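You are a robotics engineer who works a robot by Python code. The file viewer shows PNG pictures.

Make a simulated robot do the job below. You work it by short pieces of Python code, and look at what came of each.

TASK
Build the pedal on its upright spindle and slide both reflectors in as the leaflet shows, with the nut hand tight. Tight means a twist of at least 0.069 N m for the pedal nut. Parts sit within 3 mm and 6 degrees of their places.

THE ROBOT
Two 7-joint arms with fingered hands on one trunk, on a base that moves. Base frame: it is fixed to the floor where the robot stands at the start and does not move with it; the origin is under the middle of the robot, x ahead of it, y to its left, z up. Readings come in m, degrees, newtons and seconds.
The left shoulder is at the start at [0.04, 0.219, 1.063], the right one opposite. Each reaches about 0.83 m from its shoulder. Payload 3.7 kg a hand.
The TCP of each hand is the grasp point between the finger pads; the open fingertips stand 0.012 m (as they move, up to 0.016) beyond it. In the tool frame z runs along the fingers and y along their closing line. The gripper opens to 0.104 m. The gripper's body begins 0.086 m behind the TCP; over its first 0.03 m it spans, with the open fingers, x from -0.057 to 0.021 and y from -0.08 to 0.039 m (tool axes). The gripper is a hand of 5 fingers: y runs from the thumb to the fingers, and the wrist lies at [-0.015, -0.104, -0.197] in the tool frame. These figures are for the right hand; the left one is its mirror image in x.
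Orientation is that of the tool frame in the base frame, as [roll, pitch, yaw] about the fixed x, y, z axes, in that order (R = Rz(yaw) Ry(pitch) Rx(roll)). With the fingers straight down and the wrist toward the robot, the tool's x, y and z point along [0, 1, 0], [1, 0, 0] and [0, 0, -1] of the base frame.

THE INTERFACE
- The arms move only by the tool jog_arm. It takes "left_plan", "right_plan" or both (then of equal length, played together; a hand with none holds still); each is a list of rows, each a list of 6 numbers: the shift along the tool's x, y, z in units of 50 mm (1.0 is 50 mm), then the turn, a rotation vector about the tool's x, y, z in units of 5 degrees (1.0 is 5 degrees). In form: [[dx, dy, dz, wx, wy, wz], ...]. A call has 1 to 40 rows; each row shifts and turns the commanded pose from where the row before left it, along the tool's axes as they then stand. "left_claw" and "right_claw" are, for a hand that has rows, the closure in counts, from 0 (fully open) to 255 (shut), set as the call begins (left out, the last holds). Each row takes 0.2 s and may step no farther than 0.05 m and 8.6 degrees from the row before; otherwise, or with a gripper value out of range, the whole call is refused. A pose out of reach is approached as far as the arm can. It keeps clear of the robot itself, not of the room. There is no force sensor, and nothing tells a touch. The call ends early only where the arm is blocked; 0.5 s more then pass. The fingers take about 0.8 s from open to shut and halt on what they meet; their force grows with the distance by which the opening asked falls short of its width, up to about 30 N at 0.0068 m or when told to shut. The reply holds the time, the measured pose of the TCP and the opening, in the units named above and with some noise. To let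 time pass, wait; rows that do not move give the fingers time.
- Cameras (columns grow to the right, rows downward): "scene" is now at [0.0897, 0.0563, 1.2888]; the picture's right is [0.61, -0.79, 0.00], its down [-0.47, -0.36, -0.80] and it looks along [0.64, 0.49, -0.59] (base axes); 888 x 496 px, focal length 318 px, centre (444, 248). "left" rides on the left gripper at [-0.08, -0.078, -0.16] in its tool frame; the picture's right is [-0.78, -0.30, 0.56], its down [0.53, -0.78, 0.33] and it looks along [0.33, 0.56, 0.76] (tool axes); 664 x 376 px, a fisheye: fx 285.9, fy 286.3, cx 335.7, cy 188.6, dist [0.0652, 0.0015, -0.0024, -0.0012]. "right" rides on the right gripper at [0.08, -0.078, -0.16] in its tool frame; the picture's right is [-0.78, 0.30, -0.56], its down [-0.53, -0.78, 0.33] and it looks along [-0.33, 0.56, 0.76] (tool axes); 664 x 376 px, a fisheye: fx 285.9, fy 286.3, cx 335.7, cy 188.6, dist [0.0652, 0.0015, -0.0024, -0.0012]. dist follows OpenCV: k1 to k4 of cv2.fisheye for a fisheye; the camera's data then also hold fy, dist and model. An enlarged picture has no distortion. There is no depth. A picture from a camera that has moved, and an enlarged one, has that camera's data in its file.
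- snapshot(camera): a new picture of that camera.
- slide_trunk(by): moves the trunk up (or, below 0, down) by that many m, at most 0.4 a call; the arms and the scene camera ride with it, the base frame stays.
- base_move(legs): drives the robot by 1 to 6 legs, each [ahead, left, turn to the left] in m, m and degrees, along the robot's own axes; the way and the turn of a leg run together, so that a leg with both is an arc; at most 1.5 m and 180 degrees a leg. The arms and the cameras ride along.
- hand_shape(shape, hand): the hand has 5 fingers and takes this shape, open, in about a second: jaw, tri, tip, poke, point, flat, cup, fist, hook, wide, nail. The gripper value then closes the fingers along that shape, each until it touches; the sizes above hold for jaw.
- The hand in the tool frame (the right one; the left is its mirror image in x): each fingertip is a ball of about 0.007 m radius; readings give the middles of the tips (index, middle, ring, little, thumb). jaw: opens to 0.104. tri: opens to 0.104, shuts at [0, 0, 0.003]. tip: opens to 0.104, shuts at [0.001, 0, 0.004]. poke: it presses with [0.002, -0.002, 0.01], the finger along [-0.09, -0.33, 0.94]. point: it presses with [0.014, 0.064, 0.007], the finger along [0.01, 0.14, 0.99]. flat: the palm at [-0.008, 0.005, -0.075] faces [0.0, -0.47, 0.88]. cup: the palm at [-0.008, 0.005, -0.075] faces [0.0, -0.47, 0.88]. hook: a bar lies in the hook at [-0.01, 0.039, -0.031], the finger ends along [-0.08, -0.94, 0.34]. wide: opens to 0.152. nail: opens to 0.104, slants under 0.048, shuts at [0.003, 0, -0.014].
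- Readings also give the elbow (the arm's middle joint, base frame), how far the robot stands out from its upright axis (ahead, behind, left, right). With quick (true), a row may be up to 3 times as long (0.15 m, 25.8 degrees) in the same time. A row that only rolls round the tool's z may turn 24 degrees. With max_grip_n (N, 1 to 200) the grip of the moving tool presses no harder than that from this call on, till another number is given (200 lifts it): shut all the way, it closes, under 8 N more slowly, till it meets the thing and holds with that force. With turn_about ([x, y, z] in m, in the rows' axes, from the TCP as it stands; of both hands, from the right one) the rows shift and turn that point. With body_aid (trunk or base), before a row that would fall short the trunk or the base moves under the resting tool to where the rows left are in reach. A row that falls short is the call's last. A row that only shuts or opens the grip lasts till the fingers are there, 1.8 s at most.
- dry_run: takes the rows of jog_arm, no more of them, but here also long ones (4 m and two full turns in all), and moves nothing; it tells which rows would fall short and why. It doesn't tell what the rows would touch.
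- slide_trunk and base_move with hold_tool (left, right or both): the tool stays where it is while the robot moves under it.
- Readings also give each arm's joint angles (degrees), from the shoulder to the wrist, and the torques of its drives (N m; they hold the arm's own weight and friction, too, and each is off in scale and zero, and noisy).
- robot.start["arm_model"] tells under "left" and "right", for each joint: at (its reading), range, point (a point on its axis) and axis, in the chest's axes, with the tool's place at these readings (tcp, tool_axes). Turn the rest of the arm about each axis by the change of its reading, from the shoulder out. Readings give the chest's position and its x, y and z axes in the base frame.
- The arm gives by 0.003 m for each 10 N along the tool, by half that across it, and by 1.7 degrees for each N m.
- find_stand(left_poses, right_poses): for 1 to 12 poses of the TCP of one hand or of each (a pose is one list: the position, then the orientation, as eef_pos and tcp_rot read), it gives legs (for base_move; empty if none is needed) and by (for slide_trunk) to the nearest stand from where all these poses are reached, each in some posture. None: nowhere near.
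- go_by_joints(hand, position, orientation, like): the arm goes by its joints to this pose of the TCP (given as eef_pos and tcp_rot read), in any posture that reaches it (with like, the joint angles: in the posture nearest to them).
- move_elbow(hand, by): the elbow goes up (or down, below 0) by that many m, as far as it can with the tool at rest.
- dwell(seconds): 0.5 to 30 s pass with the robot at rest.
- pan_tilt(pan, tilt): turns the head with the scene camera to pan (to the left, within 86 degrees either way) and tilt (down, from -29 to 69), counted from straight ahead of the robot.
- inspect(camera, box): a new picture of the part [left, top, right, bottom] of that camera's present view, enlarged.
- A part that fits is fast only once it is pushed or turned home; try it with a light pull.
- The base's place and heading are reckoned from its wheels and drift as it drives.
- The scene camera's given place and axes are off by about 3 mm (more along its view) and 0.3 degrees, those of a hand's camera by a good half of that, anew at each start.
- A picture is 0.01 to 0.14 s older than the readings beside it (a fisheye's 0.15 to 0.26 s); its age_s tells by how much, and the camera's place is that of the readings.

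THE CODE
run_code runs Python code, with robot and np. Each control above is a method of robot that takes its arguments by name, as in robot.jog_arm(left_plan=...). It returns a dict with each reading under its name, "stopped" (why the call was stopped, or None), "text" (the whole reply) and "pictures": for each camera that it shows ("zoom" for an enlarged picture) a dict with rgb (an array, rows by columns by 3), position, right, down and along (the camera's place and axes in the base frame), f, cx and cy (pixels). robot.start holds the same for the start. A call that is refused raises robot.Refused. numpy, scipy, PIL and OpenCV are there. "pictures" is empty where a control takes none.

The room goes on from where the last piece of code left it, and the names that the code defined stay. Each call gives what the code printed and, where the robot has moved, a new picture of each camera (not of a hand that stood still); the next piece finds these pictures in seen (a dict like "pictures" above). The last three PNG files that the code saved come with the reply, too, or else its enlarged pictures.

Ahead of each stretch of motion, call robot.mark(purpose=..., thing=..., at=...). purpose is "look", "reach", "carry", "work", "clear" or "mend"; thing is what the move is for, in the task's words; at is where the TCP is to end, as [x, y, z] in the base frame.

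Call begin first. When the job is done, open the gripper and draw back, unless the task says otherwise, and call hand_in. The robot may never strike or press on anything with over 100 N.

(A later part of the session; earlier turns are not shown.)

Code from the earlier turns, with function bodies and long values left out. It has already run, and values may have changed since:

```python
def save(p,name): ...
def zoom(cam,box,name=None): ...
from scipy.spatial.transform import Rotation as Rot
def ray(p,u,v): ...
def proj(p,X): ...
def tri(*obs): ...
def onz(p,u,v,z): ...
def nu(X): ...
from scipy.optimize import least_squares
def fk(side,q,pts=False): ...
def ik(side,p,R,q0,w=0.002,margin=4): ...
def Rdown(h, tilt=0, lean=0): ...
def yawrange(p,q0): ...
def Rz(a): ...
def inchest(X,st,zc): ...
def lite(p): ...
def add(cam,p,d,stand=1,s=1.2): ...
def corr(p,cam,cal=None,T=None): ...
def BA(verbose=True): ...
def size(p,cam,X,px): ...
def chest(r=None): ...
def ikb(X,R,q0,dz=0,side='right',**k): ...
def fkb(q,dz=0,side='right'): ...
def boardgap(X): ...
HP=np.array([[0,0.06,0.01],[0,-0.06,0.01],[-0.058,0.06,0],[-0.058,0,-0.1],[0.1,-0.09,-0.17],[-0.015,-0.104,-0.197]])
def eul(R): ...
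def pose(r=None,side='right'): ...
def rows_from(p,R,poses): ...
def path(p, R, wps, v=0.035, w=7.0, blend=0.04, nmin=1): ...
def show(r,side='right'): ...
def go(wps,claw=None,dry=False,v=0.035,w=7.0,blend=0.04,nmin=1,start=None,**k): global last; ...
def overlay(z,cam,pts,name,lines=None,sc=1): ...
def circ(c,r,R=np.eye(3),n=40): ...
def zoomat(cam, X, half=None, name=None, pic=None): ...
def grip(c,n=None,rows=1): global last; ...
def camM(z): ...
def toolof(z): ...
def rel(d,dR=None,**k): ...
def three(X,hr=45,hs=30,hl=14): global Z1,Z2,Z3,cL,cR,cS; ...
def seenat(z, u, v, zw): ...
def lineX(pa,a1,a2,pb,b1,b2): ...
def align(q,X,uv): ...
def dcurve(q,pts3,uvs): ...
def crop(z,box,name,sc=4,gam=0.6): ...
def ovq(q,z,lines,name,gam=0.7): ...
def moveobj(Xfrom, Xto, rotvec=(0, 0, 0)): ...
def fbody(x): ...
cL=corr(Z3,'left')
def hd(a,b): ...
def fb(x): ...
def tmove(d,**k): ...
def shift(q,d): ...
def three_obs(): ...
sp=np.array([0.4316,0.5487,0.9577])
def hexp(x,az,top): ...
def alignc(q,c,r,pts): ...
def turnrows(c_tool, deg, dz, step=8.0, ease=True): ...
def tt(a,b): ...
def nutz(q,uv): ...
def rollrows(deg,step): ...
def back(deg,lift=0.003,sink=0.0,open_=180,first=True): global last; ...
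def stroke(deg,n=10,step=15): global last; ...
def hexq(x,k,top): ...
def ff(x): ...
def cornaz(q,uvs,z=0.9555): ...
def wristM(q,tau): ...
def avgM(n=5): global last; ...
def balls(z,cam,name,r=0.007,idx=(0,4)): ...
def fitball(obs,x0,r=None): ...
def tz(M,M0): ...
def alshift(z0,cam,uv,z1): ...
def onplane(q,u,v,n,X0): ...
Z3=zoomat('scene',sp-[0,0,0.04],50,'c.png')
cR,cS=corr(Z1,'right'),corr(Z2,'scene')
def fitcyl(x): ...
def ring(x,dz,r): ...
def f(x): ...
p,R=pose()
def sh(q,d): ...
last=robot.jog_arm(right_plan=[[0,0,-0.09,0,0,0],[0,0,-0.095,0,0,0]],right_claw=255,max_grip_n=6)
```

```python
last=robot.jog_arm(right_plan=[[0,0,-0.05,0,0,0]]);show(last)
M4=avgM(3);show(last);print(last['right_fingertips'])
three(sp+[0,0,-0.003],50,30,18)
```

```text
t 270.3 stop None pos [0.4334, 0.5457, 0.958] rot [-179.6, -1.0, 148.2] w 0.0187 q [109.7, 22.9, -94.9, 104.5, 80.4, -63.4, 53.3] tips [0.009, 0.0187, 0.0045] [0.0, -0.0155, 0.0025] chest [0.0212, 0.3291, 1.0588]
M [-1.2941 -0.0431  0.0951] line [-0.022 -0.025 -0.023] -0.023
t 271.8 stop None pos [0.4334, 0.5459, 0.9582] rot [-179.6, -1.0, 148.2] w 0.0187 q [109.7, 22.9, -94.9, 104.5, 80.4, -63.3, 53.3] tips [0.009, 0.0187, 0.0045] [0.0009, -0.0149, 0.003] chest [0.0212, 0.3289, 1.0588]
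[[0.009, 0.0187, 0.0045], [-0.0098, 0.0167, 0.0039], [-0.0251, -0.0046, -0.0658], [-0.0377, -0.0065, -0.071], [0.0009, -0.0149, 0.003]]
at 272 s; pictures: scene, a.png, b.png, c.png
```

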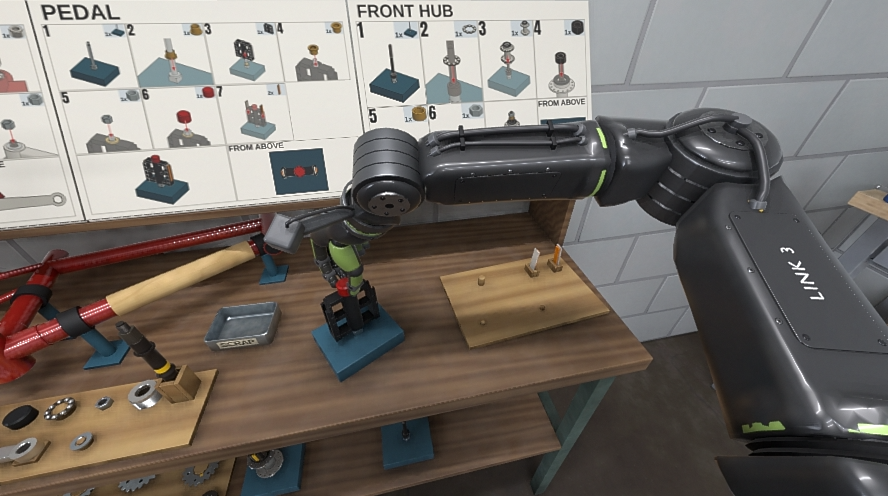

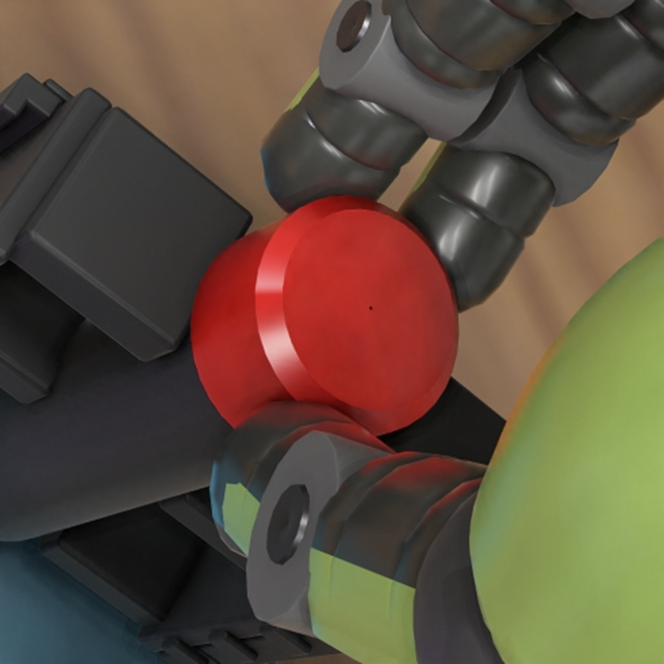

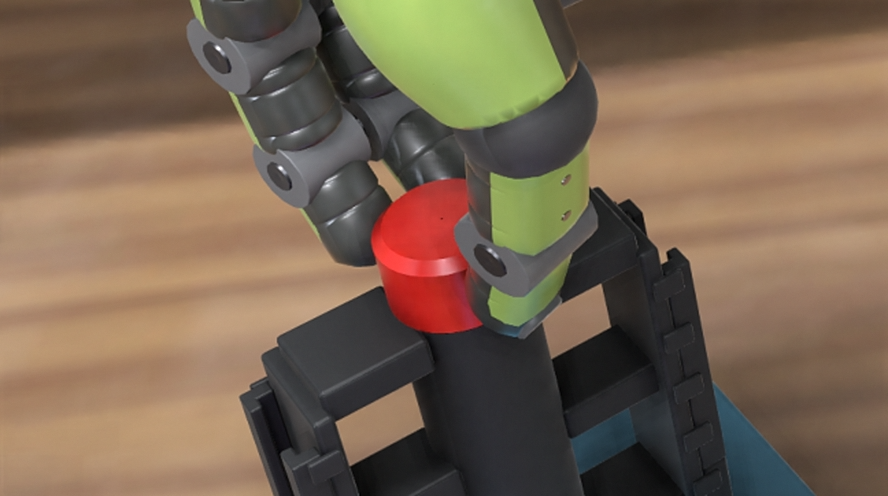

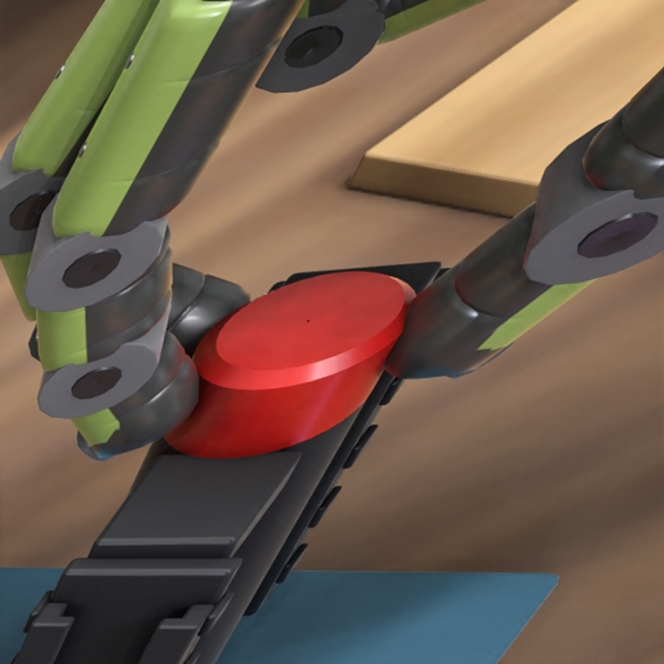

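```python
robot.mark(purpose='clear',thing='red cap',at=[0.433,0.546,0.995])
last=robot.jog_arm(right_plan=[[0]*6,[0,0,-0.15,0,0,0],[0,0,-0.35,0,0,0],[0,0,-0.25,0,0,0]],right_claw=130,max_grip_n=15);show(last)
last=robot.hand_shape(shape='tip',hand='right');show(last)
rf1=np.array([0.650,0.249,0.8896]);rf2=np.array([0.674,0.201,0.889]);RR=Rdown(116,-20,0)
hov1=rf1+[0,0,0.022]
wps=[(np.array([0.53,0.39,0.99]),Rdown(88,-14,0)),(hov1+[-0.015,0.0,0.025],RR),(hov1,RR)]
go(wps,dry=True)
q,e1,e2=ikb(hov1,RR,last['right_joint angles']) if False else (None,None,None)
print(HP)
three(sp-[0,0,0.02],70,40,25)
```

```text
t 274.0 stop None pos [0.4339, 0.546, 0.9978] rot [-179.7, -1.0, 148.2] w 0.0504 q [113.4, 22.6, -92.5, 101.6, 86.0, -65.9, 49.9] tips [0.0097, 0.0325, 0.0039] [0.0001, -0.0345, 0.0034] chest [0.0212, 0.3289, 1.0588]
t 274.9 stop None pos [0.4337, 0.546, 0.9974] rot [-179.6, -1.0, 148.2] w 0.0983 q [113.4, 22.5, -92.5, 101.7, 86.0, -65.9, 50.0] tips [0.0007, 0.0587, 0.0035] [0.0005, -0.0591, 0.0022] chest [0.0211, 0.3289, 1.0588]
every row is in reach
right fingertips at the last pose, as now bent (base frame): [[0.624, 0.299, 0.909], [0.645, 0.24, 0.956], [0.656, 0.242, 0.972], [0.664, 0.245, 0.983], [0.675, 0.194, 0.91]]
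[[ 0.     0.06   0.01 ]
 [ 0.    -0.06   0.01 ]
 [-0.058  0.06   0.   ]
 [-0.058  0.    -0.1  ]
 [ 0.1   -0.09  -0.17 ]
 [-0.015 -0.104 -0.197]]
at 275 s; pictures: scene, right, a.png, b.png, c.png
```

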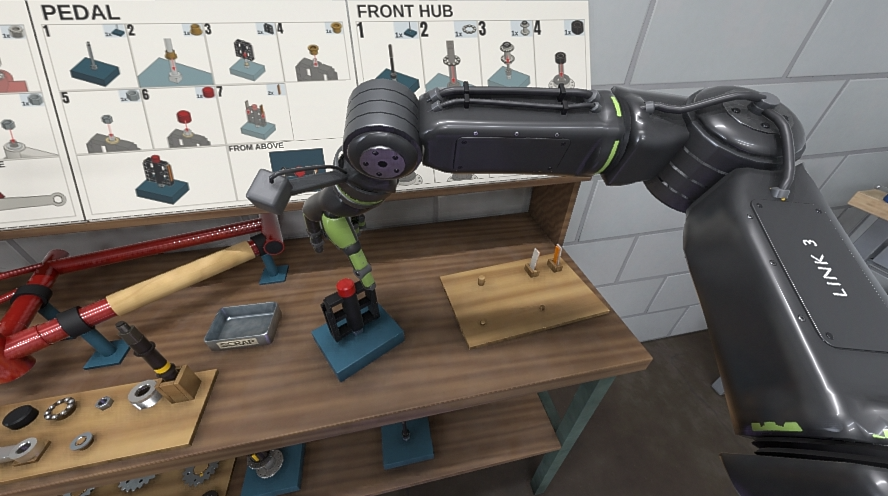

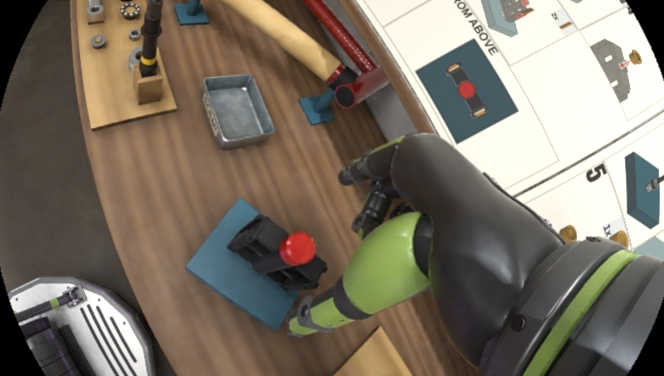

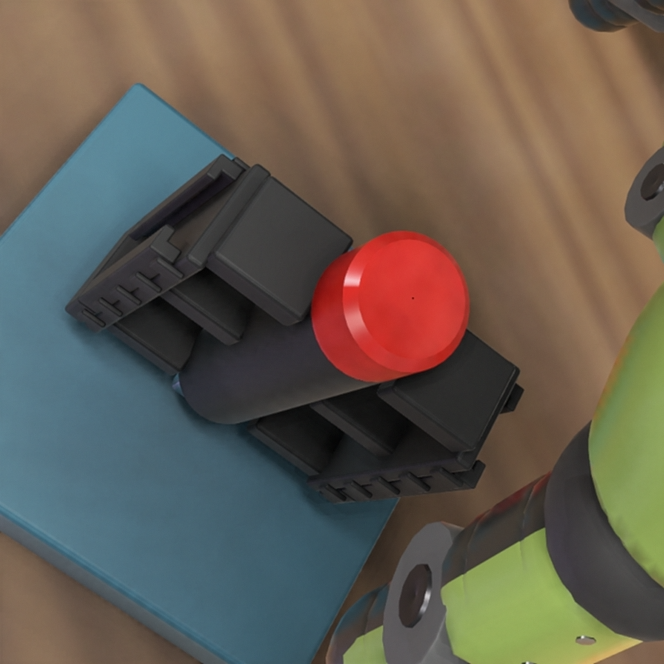

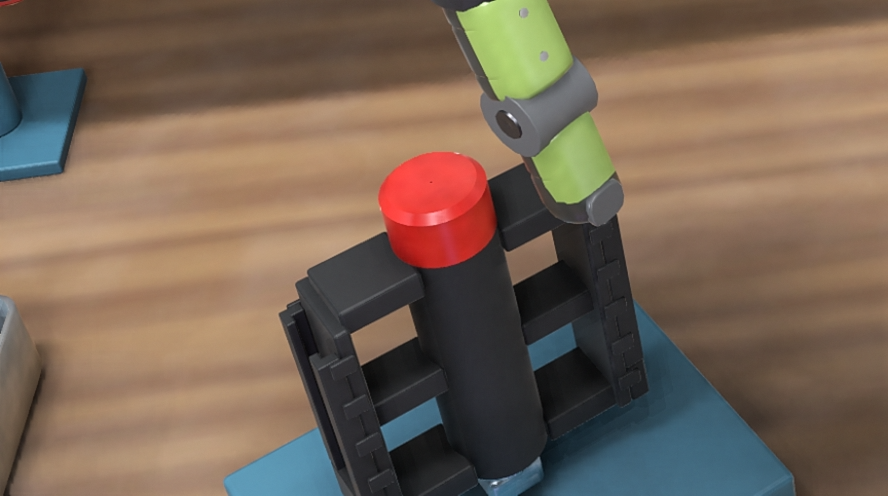

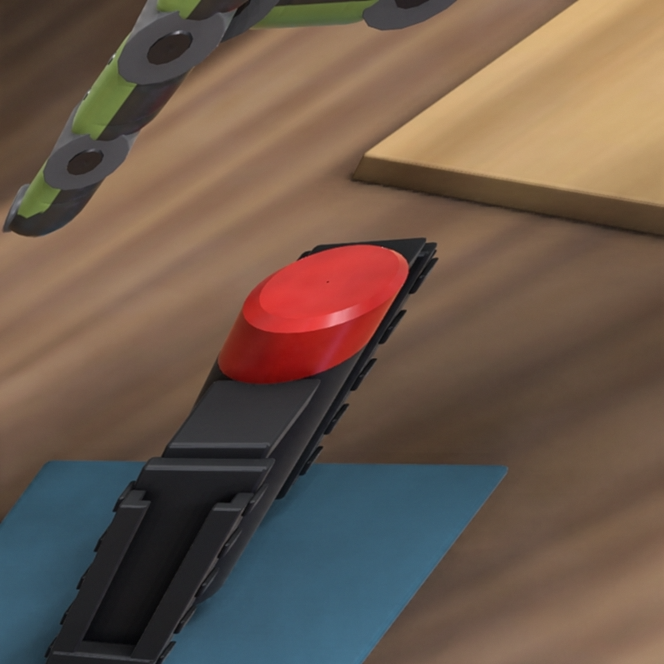

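```python
P_=[onz(cR,u,v,0.946) for u,v in [(272,176),(352,240),(467,329),(519,370)]]
print('body',hd(P_[3],P_[0]))
p,R=pose();q=last['right_joint angles']
for X,R_ in path(p,R,wps):
    print(X.round(3),[round(boardgap(X+R_@h),3) for h in HP])
for X,R_ in ((hov1,RR),(rf1,RR),(rf2,RR),(sp+[0.03,-0.025,0.04],Rdown(139,-20)),(sp+[-0.03,0.025,0.04],Rdown(139,-20))):
    r_=ikb(X,R_,q);print(r_)
RF1=zoomat('scene',np.array([0.662,0.225,0.865]),22,'b.png')
```

```text
body 139.250429472188
[0.442 0.532 0.997] [np.float64(0.098), np.float64(0.19), np.float64(0.054), np.float64(0.129), np.float64(0.312), np.float64(0.268)]
[0.46  0.504 0.995] [np.float64(0.095), np.float64(0.18), np.float64(0.048), np.float64(0.125), np.float64(0.31), np.float64(0.262)]
[0.477 0.476 0.994] [np.float64(0.093), np.float64(0.169), np.float64(0.043), np.float64(0.12), np.float64(0.307), np.float64(0.256)]
[0.494 0.448 0.993] [np.float64(0.091), np.float64(0.157), np.float64(0.039), np.float64(0.116), np.float64(0.303), np.float64(0.25)]
[0.512 0.42  0.991] [np.float64(0.089), np.float64(0.146), np.float64(0.036), np.float64(0.113), np.float64(0.298), np.float64(0.243)]
[0.529 0.392 0.988] [np.float64(0.087), np.float64(0.134), np.float64(0.032), np.float64(0.108), np.float64(0.291), np.float64(0.235)]
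[0.548 0.366 0.981] [np.float64(0.085), np.float64(0.121), np.float64(0.028), np.float64(0.1), np.float64(0.279), np.float64(0.221)]
[0.567 0.341 0.971] [np.float64(0.084), np.float64(0.11), np.float64(0.028), np.float64(0.089), np.float64(0.264), np.float64(0.205)]
[0.586 0.315 0.962] [np.float64(0.084), np.float64(0.099), np.float64(0.026), np.float64(0.079), np.float64(0.248), np.float64(0.188)]
[0.604 0.29  0.952] [np.float64(0.086), np.float64(0.091), np.float64(0.028), np.float64(0.068), np.float64(0.231), np.float64(0.171)]
[0.623 0.265 0.943] [np.float64(0.089), np.float64(0.085), np.float64(0.033), np.float64(0.058), np.float64(0.213), np.float64(0.154)]
[0.641 0.249 0.926] [np.float64(0.095), np.float64(0.088), np.float64(0.045), np.float64(0.042), np.float64(0.191), np.float64(0.133)]
[0.65  0.249 0.912] [np.float64(0.102), np.float64(0.097), np.float64(0.059), np.float64(0.028), np.float64(0.178), np.float64(0.119)]
(array([ 84.378 ,  60.1503, -72.9985,  76.451 , 117.2231, -75.6661, -84.9457]), np.float64(0.01314777848497787), np.float64(0.007559132098663784))
(array([ 81.9398,  60.4987, -73.5751,  76.9126, 117.2351, -73.2187, -86.5092]), np.float64(0.01341844947224119), np.float64(0.007859729584391186))
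(array([ 81.6157,  61.0997, -71.9905,  67.4318, 118.918 , -79.0872, -95.0791]), np.float64(0.01517686732117116), np.float64(0.008118306906223423))
(array([ 95.1715,  26.7573, -73.394 ,  87.048 , 113.7785, -72.6942, -60.3462]), np.float64(0.006134691343310164), np.float64(0.008109492235635007))
(array([ 94.0488,  18.0138, -71.3143,  90.0682, 106.4313, -70.3536, -48.8593]), np.float64(0.009588544047874209), np.float64(0.005595942176248179))
at 275 s; pictures: b.png
```

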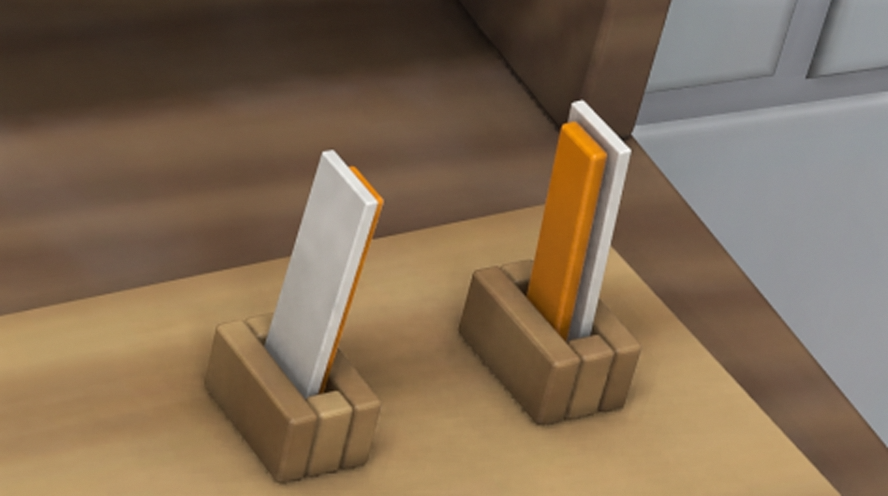

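```python
robot.mark(purpose='reach',thing='first reflector',at=[0.650,0.249,0.886])
go(wps,claw=185,v=0.03)
last=robot.dwell(seconds=0.5);show(last);print(last['right_fingertips'])
Z1=zoomat('right',rf1-[0,0,0.02],70,'a.png');Z2=zoomat('scene',rf1-[0,0,0.012],24,'b.png')
```

```text
t 278.6 stop None pos [0.6498, 0.2462, 0.9125] rot [-180.0, 20.2, -154.3] w 0.0261 q [91.6, 61.5, -84.3, 77.0, 122.5, -71.8, -87.0] tips [0.0003, 0.0207, 0.0038] [0.0002, -0.0229, 0.0029] chest [0.0232, 0.3281, 1.0603]
err mm [-0.2 -2.8  0.9] deg [-0.1031  0.2    -0.2817]
t 279.1 stop None pos [0.6499, 0.2462, 0.9129] rot [-180.0, 20.2, -154.3] w 0.0261 q [91.6, 61.5, -84.3, 77.1, 122.5, -71.8, -86.9] tips [0.0003, 0.0207, 0.0038] [0.0002, -0.0229, 0.0029] chest [0.0233, 0.3281, 1.0603]
[[0.0003, 0.0207, 0.0038], [-0.0094, -0.004, -0.0463], [-0.0251, -0.0075, -0.0558], [-0.0357, -0.0081, -0.0616], [0.0002, -0.0229, 0.0029]]
at 279 s; pictures: scene, right, a.png, b.png
```

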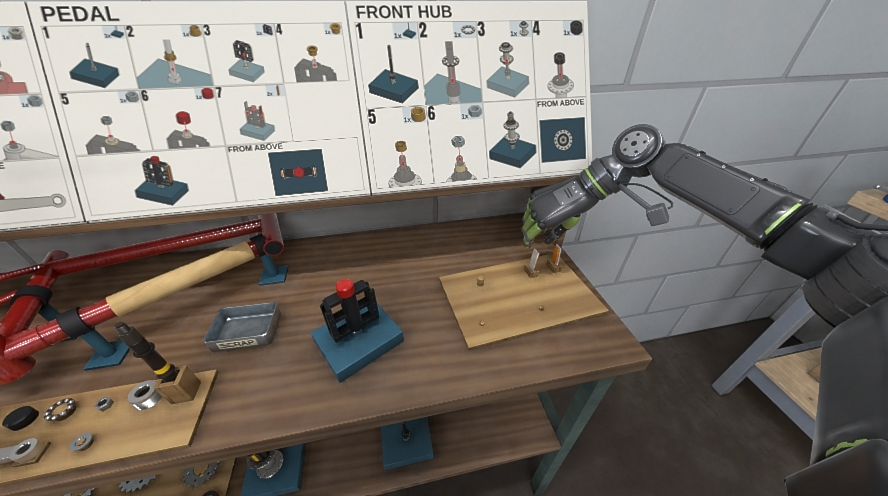

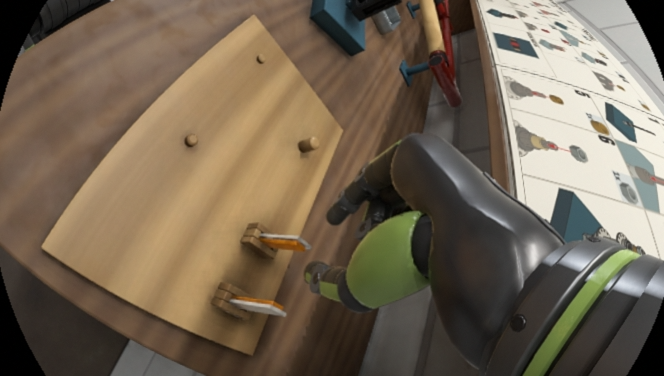

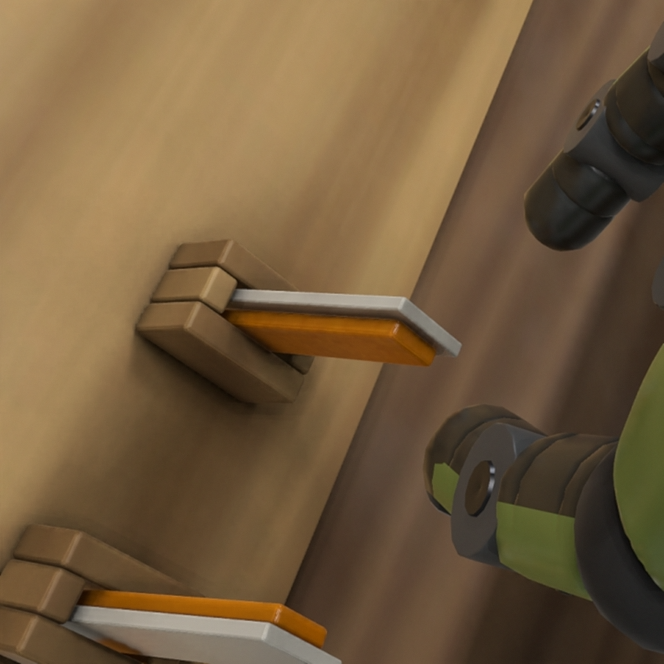

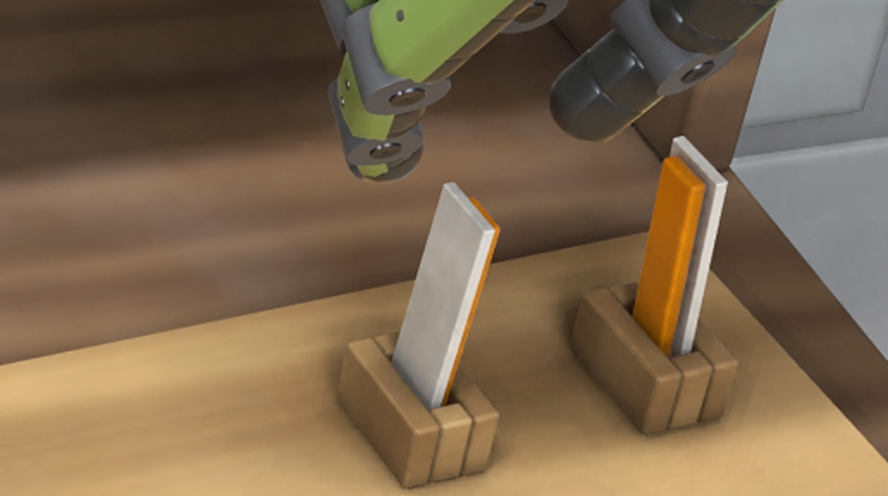

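```python
cR,cS=corr(Z1,'right'),corr(Z2,'scene')
pp_={'near back':((405,296),(484,232)),'near front':((401,311),(495,229)),'far back':((462,343),(444,184)),'far front':((457,357),(455,182)),'lens near':((394,336),(500,228)),'lens far':((431,366),(475,198))}
T_={}
for k,(a,b) in pp_.items():
    X,e=tri((cR,*a),(cS,*b));T_[k]=X;print(k,X,e.round(2))
c1=np.mean([T_[k] for k in list(T_)[:4]],0);h1=hd(T_['near back'],T_['far back'])+90;print(c1,h1,hd(T_['near front'],T_['far front'])+90)
A_=Rdown(116)
for k in T_:print(k,(A_.T@(T_[k]-c1)*1000).round(1))
def edge(q1,a1,b1,q2,a2,b2):
    n1=np.cross(ray(q1,*a1)[1],ray(q1,*b1)[1]);n2=np.cross(ray(q2,*a2)[1],ray(q2,*b2)[1]);d=np.cross(n1,n2);d/=np.linalg.norm(d);return d*np.sign(-d[2])
print('edge dir (x,y,zdown)',A_.T@edge(cR,(405,296),(236,289),cS,(484,232),(430,408)),A_.T@edge(cR,(401,311),(226,306),cS,(495,229),(441,405)))
pt,Rt=toolof(Z1);p,R=pose();print('tool',Rt.T@(c1-pt),pt-p)
oi=[(cR,[(524,210),(530,234),(550,249),(570,250),(595,236)]),(cS,[(352,168),(378,182),(405,177),(422,155)])]
ot=[(cR,[(424,462),(435,428),(460,408),(485,404)]),(cS,[(550,100),(560,126),(590,141),(615,137),(556,78)])]
for o,i in ((oi,0),(ot,4)):
    X0=pt+Rt@np.array(last['right_fingertips'][i]);x,e=fitball(o,X0,None);print(i,(A_.T@(x[:3]-c1)*1000).round(1),x[3],e,(A_.T@(X0-c1)*1000).round(1))
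```

```text
near back [0.6447 0.2451 0.8877] [0.03 0.03]
near front [0.6461 0.2429 0.8877] [0.11 0.11]
far back [0.6586 0.2519 0.8878] [0. 0.]
far front [0.6599 0.2497 0.8877] [0.03 0.03]
lens near [0.6498 0.2413 0.8853] [0.18 0.18]
lens far [0.6587 0.2456 0.8854] [0.22 0.22]
[0.6523 0.2474 0.8877] 116.09410739790165 116.14238301757055
near back [7.9 1.3 0. ]
near front [ 7.6 -1.3  0. ]
far back [-7.6  1.3 -0.1]
far front [-7.8 -1.2  0. ]
lens near [ 5.  -4.3  2.4]
lens far [-4.9 -4.4  2.4]
edge dir (x,y,zdown) [-0.0037  0.0661  0.9978] [-0.0156  0.054   0.9984]
tool [ 0.0075 -0.0006  0.0239] [ 0.001   0.0012 -0.0002]
0 [ -0.2  21.9 -19.4] 0.006956525384720713 0.2894564100112641 [  0.1  21.3 -21.3]
4 [  0.6 -22.7 -21.8] 0.00836175767609006 0.21595321846442847 [  0.6 -22.3 -22.2]
at 279 s; pictures: none, as the robot has not moved
```

```python
p,R=pose();d=A_@np.array([-0.0002,0.0012,0.0296])
go([(p+d,R)],v=0.012,claw=200)
grip(255,7)
last=robot.dwell(seconds=0.5);show(last);print(last['right_fingertips'])
Z1=zoomat('right',c1-[0,0,0.02],70,'a.png');Z2=zoomat('scene',c1-[0,0,0.012],24,'b.png')
```

```text
t 280.2 stop None pos [0.6492, 0.2481, 0.8828] rot [-180.0, 20.2, -154.3] w 0.0197 q [87.7, 61.8, -84.3, 77.9, 122.1, -68.6, -88.7] tips [0.0003, 0.0179, 0.0047] [-0.0004, -0.019, 0.0032] chest [0.0234, 0.3281, 1.0603]
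err mm [-0.3537  0.7338 -0.5   ] deg [0. 0. 0.]
t 281.7 stop None pos [0.6493, 0.2486, 0.8838] rot [-180.0, 20.2, -154.3] w 0.0 q [87.8, 61.8, -84.3, 77.9, 122.1, -68.6, -88.6] tips [0.0023, 0.0067, 0.0047] [0.0005, -0.0092, 0.0028] chest [0.0232, 0.3281, 1.0603]
t 282.2 stop None pos [0.6493, 0.2485, 0.8837] rot [-180.0, 20.2, -154.3] w 0.0 q [87.8, 61.8, -84.3, 77.9, 122.1, -68.6, -88.6] tips [0.0012, 0.0074, 0.0047] [0.0005, -0.0092, 0.0028] chest [0.0233, 0.3281, 1.0603]
[[0.0012, 0.0074, 0.0047], [-0.0091, -0.0045, -0.0556], [-0.0249, -0.0059, -0.0639], [-0.0359, -0.0072, -0.0692], [0.0005, -0.0092, 0.0028]]
at 282 s; pictures: scene, right, a.png, b.png
```

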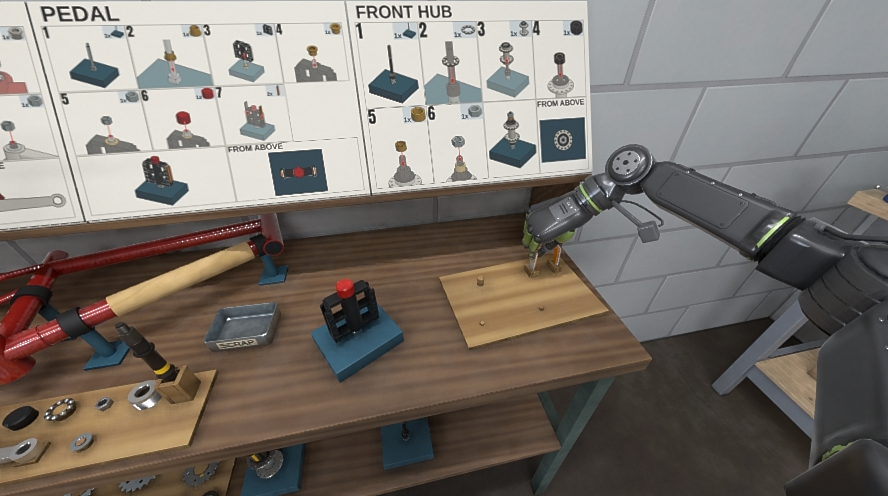

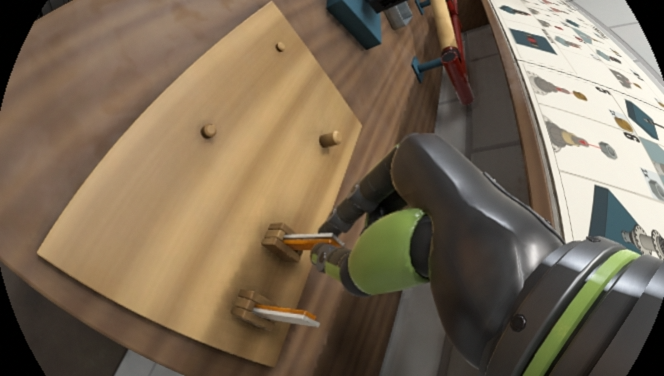

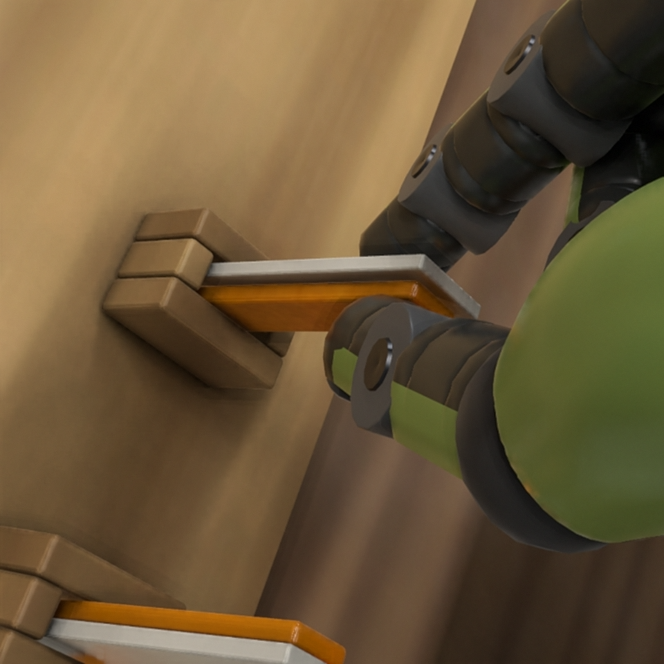

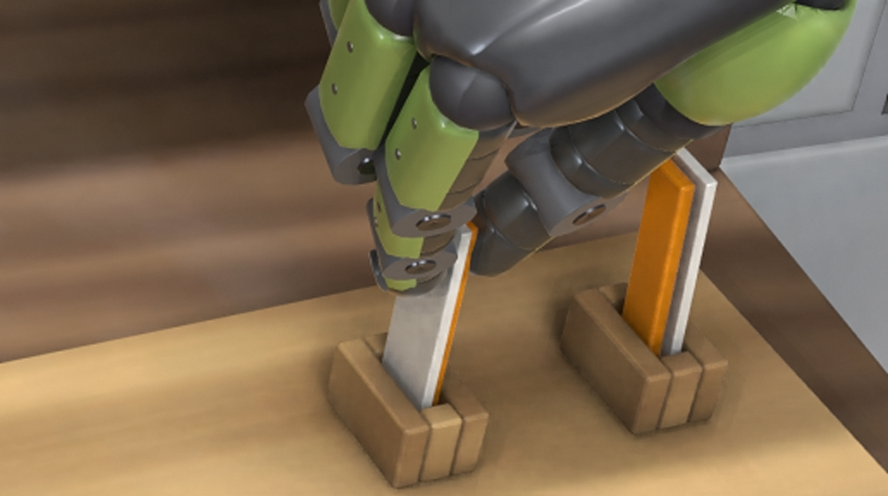

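```python
hb=139.2;ub_=np.array([np.cos(np.radians(hb)),np.sin(np.radians(hb)),0]);RP=Rdown(hb,-20,0)
hovR=np.r_[(sp-0.0385*ub_)[:2],1.006]
robot.mark(purpose='carry',thing='first reflector',at=[0.460,0.524,0.962])
p,R=pose()
wps=[(p+[0,0,0.034],R),(np.array([0.585,0.29,0.965]),Rdown(121,-20)),(np.array([0.495,0.46,1.012]),Rdown(136,-20)),(hovR,RP)]
pa=path(p,R,wps,0.028,7,0.012)
print(min(boardgap(X+R_@h) for X,R_ in pa for h in HP));print([ (X-p).round(4) for X,R_ in pa[:4]])
go(wps,v=0.028,blend=0.012,dry=True)
first=[(p+[0,0,z_],R) for z_ in (0.005,0.014,0.026)]
rest=path(first[-1][0],R,[(p+[0,0,0.036],R)]+wps[1:],0.028,7,0.02)
last=robot.jog_arm(right_plan=rows_from(p,R,first+rest));show(last)
last=robot.dwell(seconds=0.5);show(last);print(last['right_fingertips'])
XR=np.r_[(sp-0.036*ub_)[:2],0.936]
three(XR+[0,0,0.03],70,36,25)
```

```text
0.027017573722273473
[array([0.    , 0.    , 0.0131]), array([-0.0045,  0.0029,  0.0364]), array([-0.0227,  0.0146,  0.0507]), array([-0.0415,  0.0268,  0.0645])]
every row is in reach
right fingertips at the last pose, as now bent (base frame): [[0.455, 0.528, 1.0], [0.456, 0.512, 1.061], [0.465, 0.52, 1.074], [0.472, 0.526, 1.083], [0.467, 0.518, 1.003]]
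t 286.9 stop None pos [0.4573, 0.5225, 1.0057] rot [179.9, 19.8, -130.8] w 0.0 q [102.3, 28.3, -82.7, 87.5, 121.7, -67.6, -63.1] tips [0.0012, 0.0074, 0.0047] [0.0005, -0.0092, 0.0028] chest [0.0216, 0.3284, 1.0604]
t 287.4 stop None pos [0.4574, 0.5225, 1.0058] rot [179.9, 19.9, -130.8] w 0.0 q [102.3, 28.3, -82.7, 87.4, 121.7, -67.6, -63.1] tips [0.0012, 0.0074, 0.0047] [0.0005, -0.0092, 0.0028] chest [0.0217, 0.3285, 1.0604]
[[0.0012, 0.0074, 0.0047], [-0.0088, -0.0015, -0.0587], [-0.025, -0.0054, -0.0655], [-0.0366, -0.0049, -0.0708], [0.0005, -0.0092, 0.0028]]
at 287 s; pictures: scene, right, a.png, b.png, c.png
```

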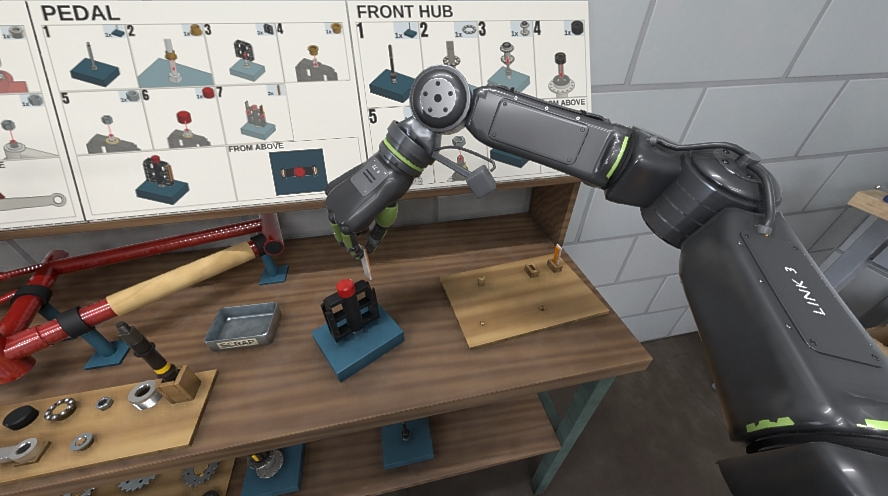

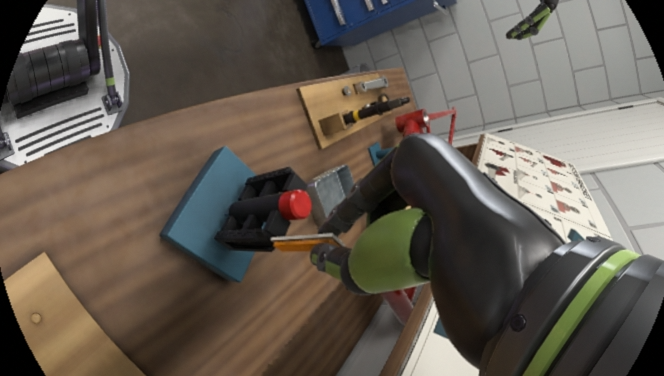

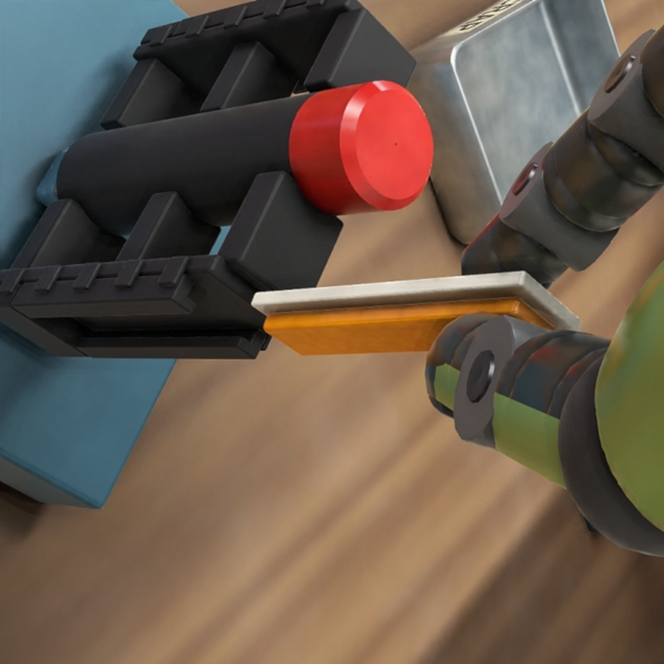

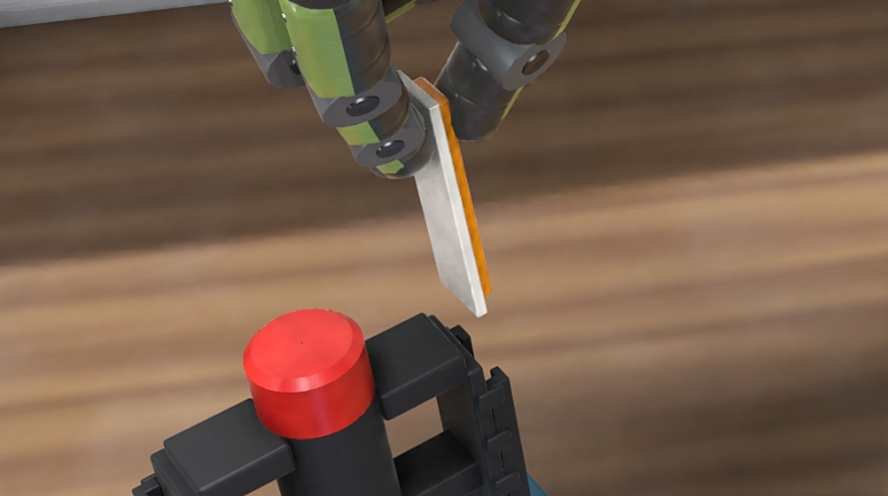

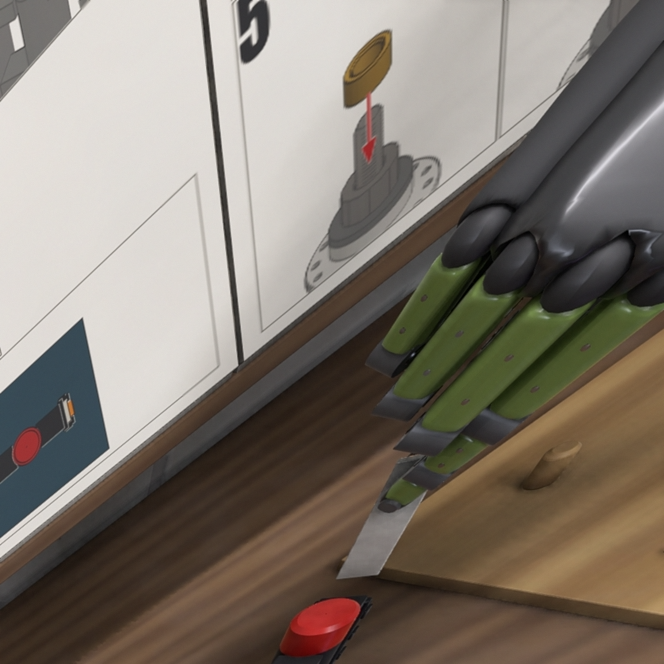

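```python
W0=(Z1,Z2,Z3)
three(XR+[0,0,0.012],32,18,12)
```

```text
at 287 s; pictures: a.png, b.png, c.png
```

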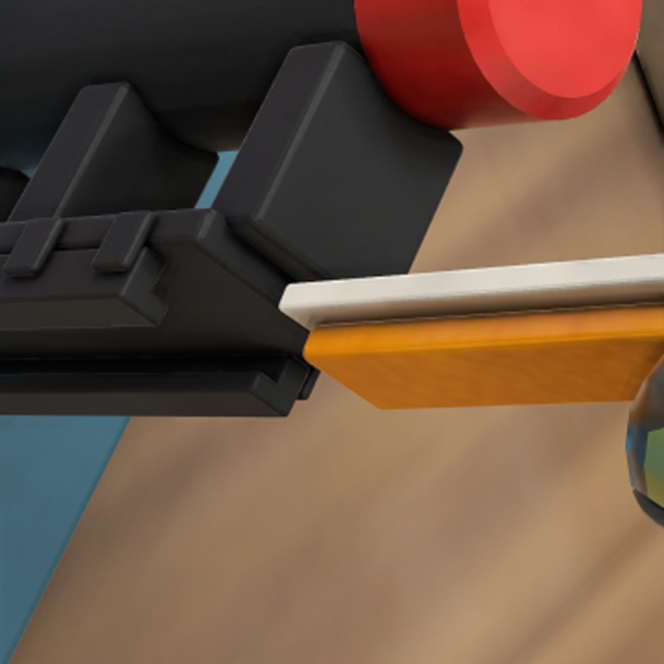

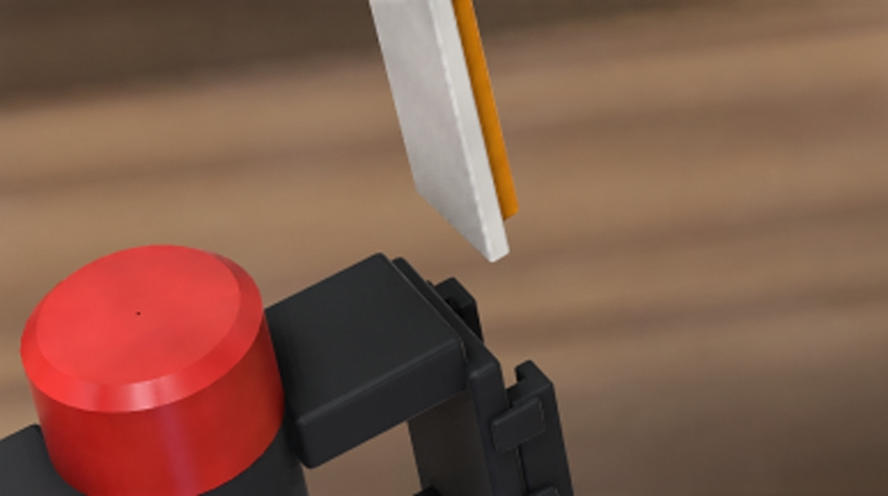

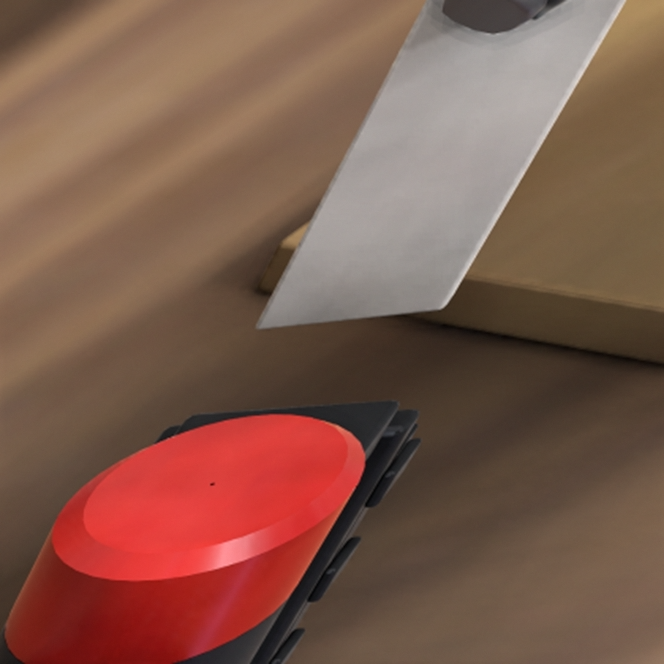

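```python
def bframe(yaw,end):
    a=np.radians(yaw+(180 if end=='R' else 0));er=np.array([np.cos(a),np.sin(a),0]);a=np.radians(yaw+90);et=np.array([np.cos(a),np.sin(a),0]);return er,et
def bpt(yaw,end,r,t,z):
    er,et=bframe(yaw,end);return np.r_[sp[:2],z]+er*r/1000+et*t/1000
def rpt(x,end,r,t,h):
    # reflector point: r outward from the plate's middle, t toward the robot, h up from its lower end (mm)
    er,et=bframe(hb,end);return x[1:4]+Rot.from_rotvec(x[4:7]).as_matrix()@(er*r+et*t+np.array([0,0,h]))/1000
def fitall(end,bobs,robs,X0,L=None,lo=None):
    cams=['right','scene','left']
    def cam(z,c,x):
        k=cams.index(c);q=corr(z,c);o,d=ray(q,*proj(q,X0));e1=np.cross(d,[0,0,1.]);e1/=np.linalg.norm(e1);e2=np.cross(d,e1)
        q['position']=q['position']+e1*x[9+2*k]+e2*x[10+2*k];return q
    def f(x):
        o=[]
        for z,c,lst in bobs:
            q=cam(z,c,x)
            for P,uv in lst:
                X=bpt(hb+np.degrees(x[0]),end,*P);a,d=ray(q,*uv);w=X-a;o+=list(w-d*(w@d))
        for z,c,lst in robs:
            q=cam(z,c,x)
            for (r_,t_,h_),uv in lst:
                h_={'T':x[7]*1000,'lo':x[8]*1000,'LT':x[7]*1000-2.4}.get(h_,h_)
                X=rpt(x,end,r_,t_,h_);a,d=ray(q,*uv);w=X-a;o+=list(w-d*(w@d))
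        o+=list(x[9:]*0.03)+[(x[7]-(L or 0.06))*(3 if L else 0.01),(x[8]-(lo or 0.003))*(3 if lo else 0.01)]
        return np.array(o)*1000
    s=least_squares(f,np.r_[0,X0,0,0,0,0.06,0.003,np.zeros(6)],x_scale=[.02]+[.001]*3+[.02]*3+[.001]*8);x=s.x
    yaw=hb+np.degrees(x[0]);er,et=bframe(yaw,end);d=x[1:4]-bpt(yaw,end,35.9,0,0.9359);up=Rot.from_rotvec(x[4:7]).as_matrix()[:,2]
    print('body yaw %.1f; lower end: out %.2f near %.2f above %.2f mm; lean of top out %.1f near %.1f, twist %.1f deg; L %.1f lens from %.1f'%(yaw,d@er*1000,d@et*1000,d[2]*1000,np.degrees(up@er),np.degrees(up@et),np.degrees(x[6]-x[0]),x[7]*1000,x[8]*1000))
    print('res',np.linalg.norm(s.fun[:-8].reshape(-1,3),axis=1).round(1),'shift',(x[9:]*1000).round(1));return x
bobs=[(Z1,'right',[((34,11,.9424),(198,238)),((31,9,.946),(258,220)),((39.6,11.2,.936),(122,298)),((39.6,6.1,.936),(157,326)),((37.6,6.1,.936),(168,311)),((39.6,-6.1,.936),(250,393)),((39.6,-11.2,.936),(287,416))]),
(W0[0],'right',[((0,0,.962),(395,144))]),
(Z2,'scene',[((0,0,.962),(138,313)),((31,-9,.946),(382,253)),((31,9,.946),(462,343)),((34,-11,.9424),(403,258)),((34,11,.9424),(497,362)),((39.6,11.2,.936),(552,383)),((39.6,6.1,.936),(531,360)),((37.6,6.1,.936),(515,367)),((39.6,-11.2,.936),(453,277)),((39.6,-6.1,.936),(474,300))]),
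(Z3,'left',[((0,0,.962),(213,484)),((31,-9,.946),(192,416)),((31,9,.946),(399,401)),((34,11,.9424),(418,410))])]
robs=[(Z1,'right',[((-1.3,7.75,0),(287,284)),((1.3,7.75,0),(278,308)),((4.5,5,'lo'),(303,357)),((4.5,-5,'lo'),(380,409))]),
(Z2,'scene',[((-1.3,7.75,0),(492,263)),((1.3,7.75,0),(509,254)),((-1.3,-7.75,0),(417,186)),((4.5,5,'lo'),(519,211))]),
(Z3,'left',[((-1.3,-7.75,0),(257,328)),((-1.3,7.75,0),(443,309))]),
(W0[0],'right',[((-1.3,7.75,'T'),(525,271)),((1.3,7.75,'T'),(518,285)),((-1.3,-7.75,'T'),(580,319))]),
(W0[1],'scene',[((-1.3,7.75,'T'),(429,108)),((1.3,7.75,'T'),(440,104)),((-1.3,-7.75,'T'),(397,71))]),
(W0[2],'left',[((-1.3,-7.75,'T'),(396,462))])]
xf=fitall('R',bobs,robs,XR+[0,0,0.02])
```

```text
body yaw 138.7; lower end: out 1.80 near -0.35 above 17.54 mm; lean of top out -1.4 near 0.1, twist 1.1 deg; L 59.5 lens from 2.4
res [0.3 0.6 0.3 0.4 0.6 0.3 0.2 0.3 0.6 0.2 0.2 0.2 0.2 0.2 0.4 0.3 0.4 0.4 0.8 0.1 0.2 0.2 0.3 0.  0.1 0.2 0.3 0.2 0.5 0.1 0.2 0.2 0.1 0.3 0.6 0.2 0.1 1.1 0.7] shift [ 0.1 -3.1 -0.1 -1.6 -0.6 -0.3]
at 287 s; pictures: none, as the robot has not moved
```

```python
yaw=138.7;er,et=bframe(yaw,'R');zu=np.array([0,0,1.])
rv=np.cross(zu,er)*1.6-zu*1.1
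go([moveobj(xf[1:4],bpt(yaw,'R',35.9+0.9,0,0.9359+0.0035),rv)],nmin=4,v=0.005)
last=robot.dwell(seconds=0.5);show(last);print(last['right_fingertips'])
three(XR+[0,0,0.008],32,18,12)
```

```text
t 288.6 stop None pos [0.4613, 0.5216, 0.9905] rot [178.2, 19.7, -132.3] w 0.0 q [100.1, 29.5, -82.6, 88.8, 121.1, -65.6, -63.1] tips [0.0012, 0.0074, 0.0047] [0.0005, -0.0092, 0.0028] chest [0.0217, 0.3284, 1.0604]
err mm [ 3.7292 -0.3257 -1.2709] deg [ 0.0592 -0.1957  0.1625]
t 289.1 stop None pos [0.4613, 0.5216, 0.9907] rot [178.3, 19.7, -132.2] w 0.0 q [100.1, 29.5, -82.6, 88.8, 121.1, -65.6, -63.0] tips [0.0012, 0.0074, 0.0047] [0.0005, -0.0092, 0.0028] chest [0.0217, 0.3284, 1.0604]
[[0.0012, 0.0074, 0.0047], [-0.0088, -0.0015, -0.0587], [-0.025, -0.0054, -0.0655], [-0.0366, -0.0049, -0.0708], [0.0005, -0.0092, 0.0028]]
at 289 s; pictures: scene, right, a.png, b.png, c.png
```

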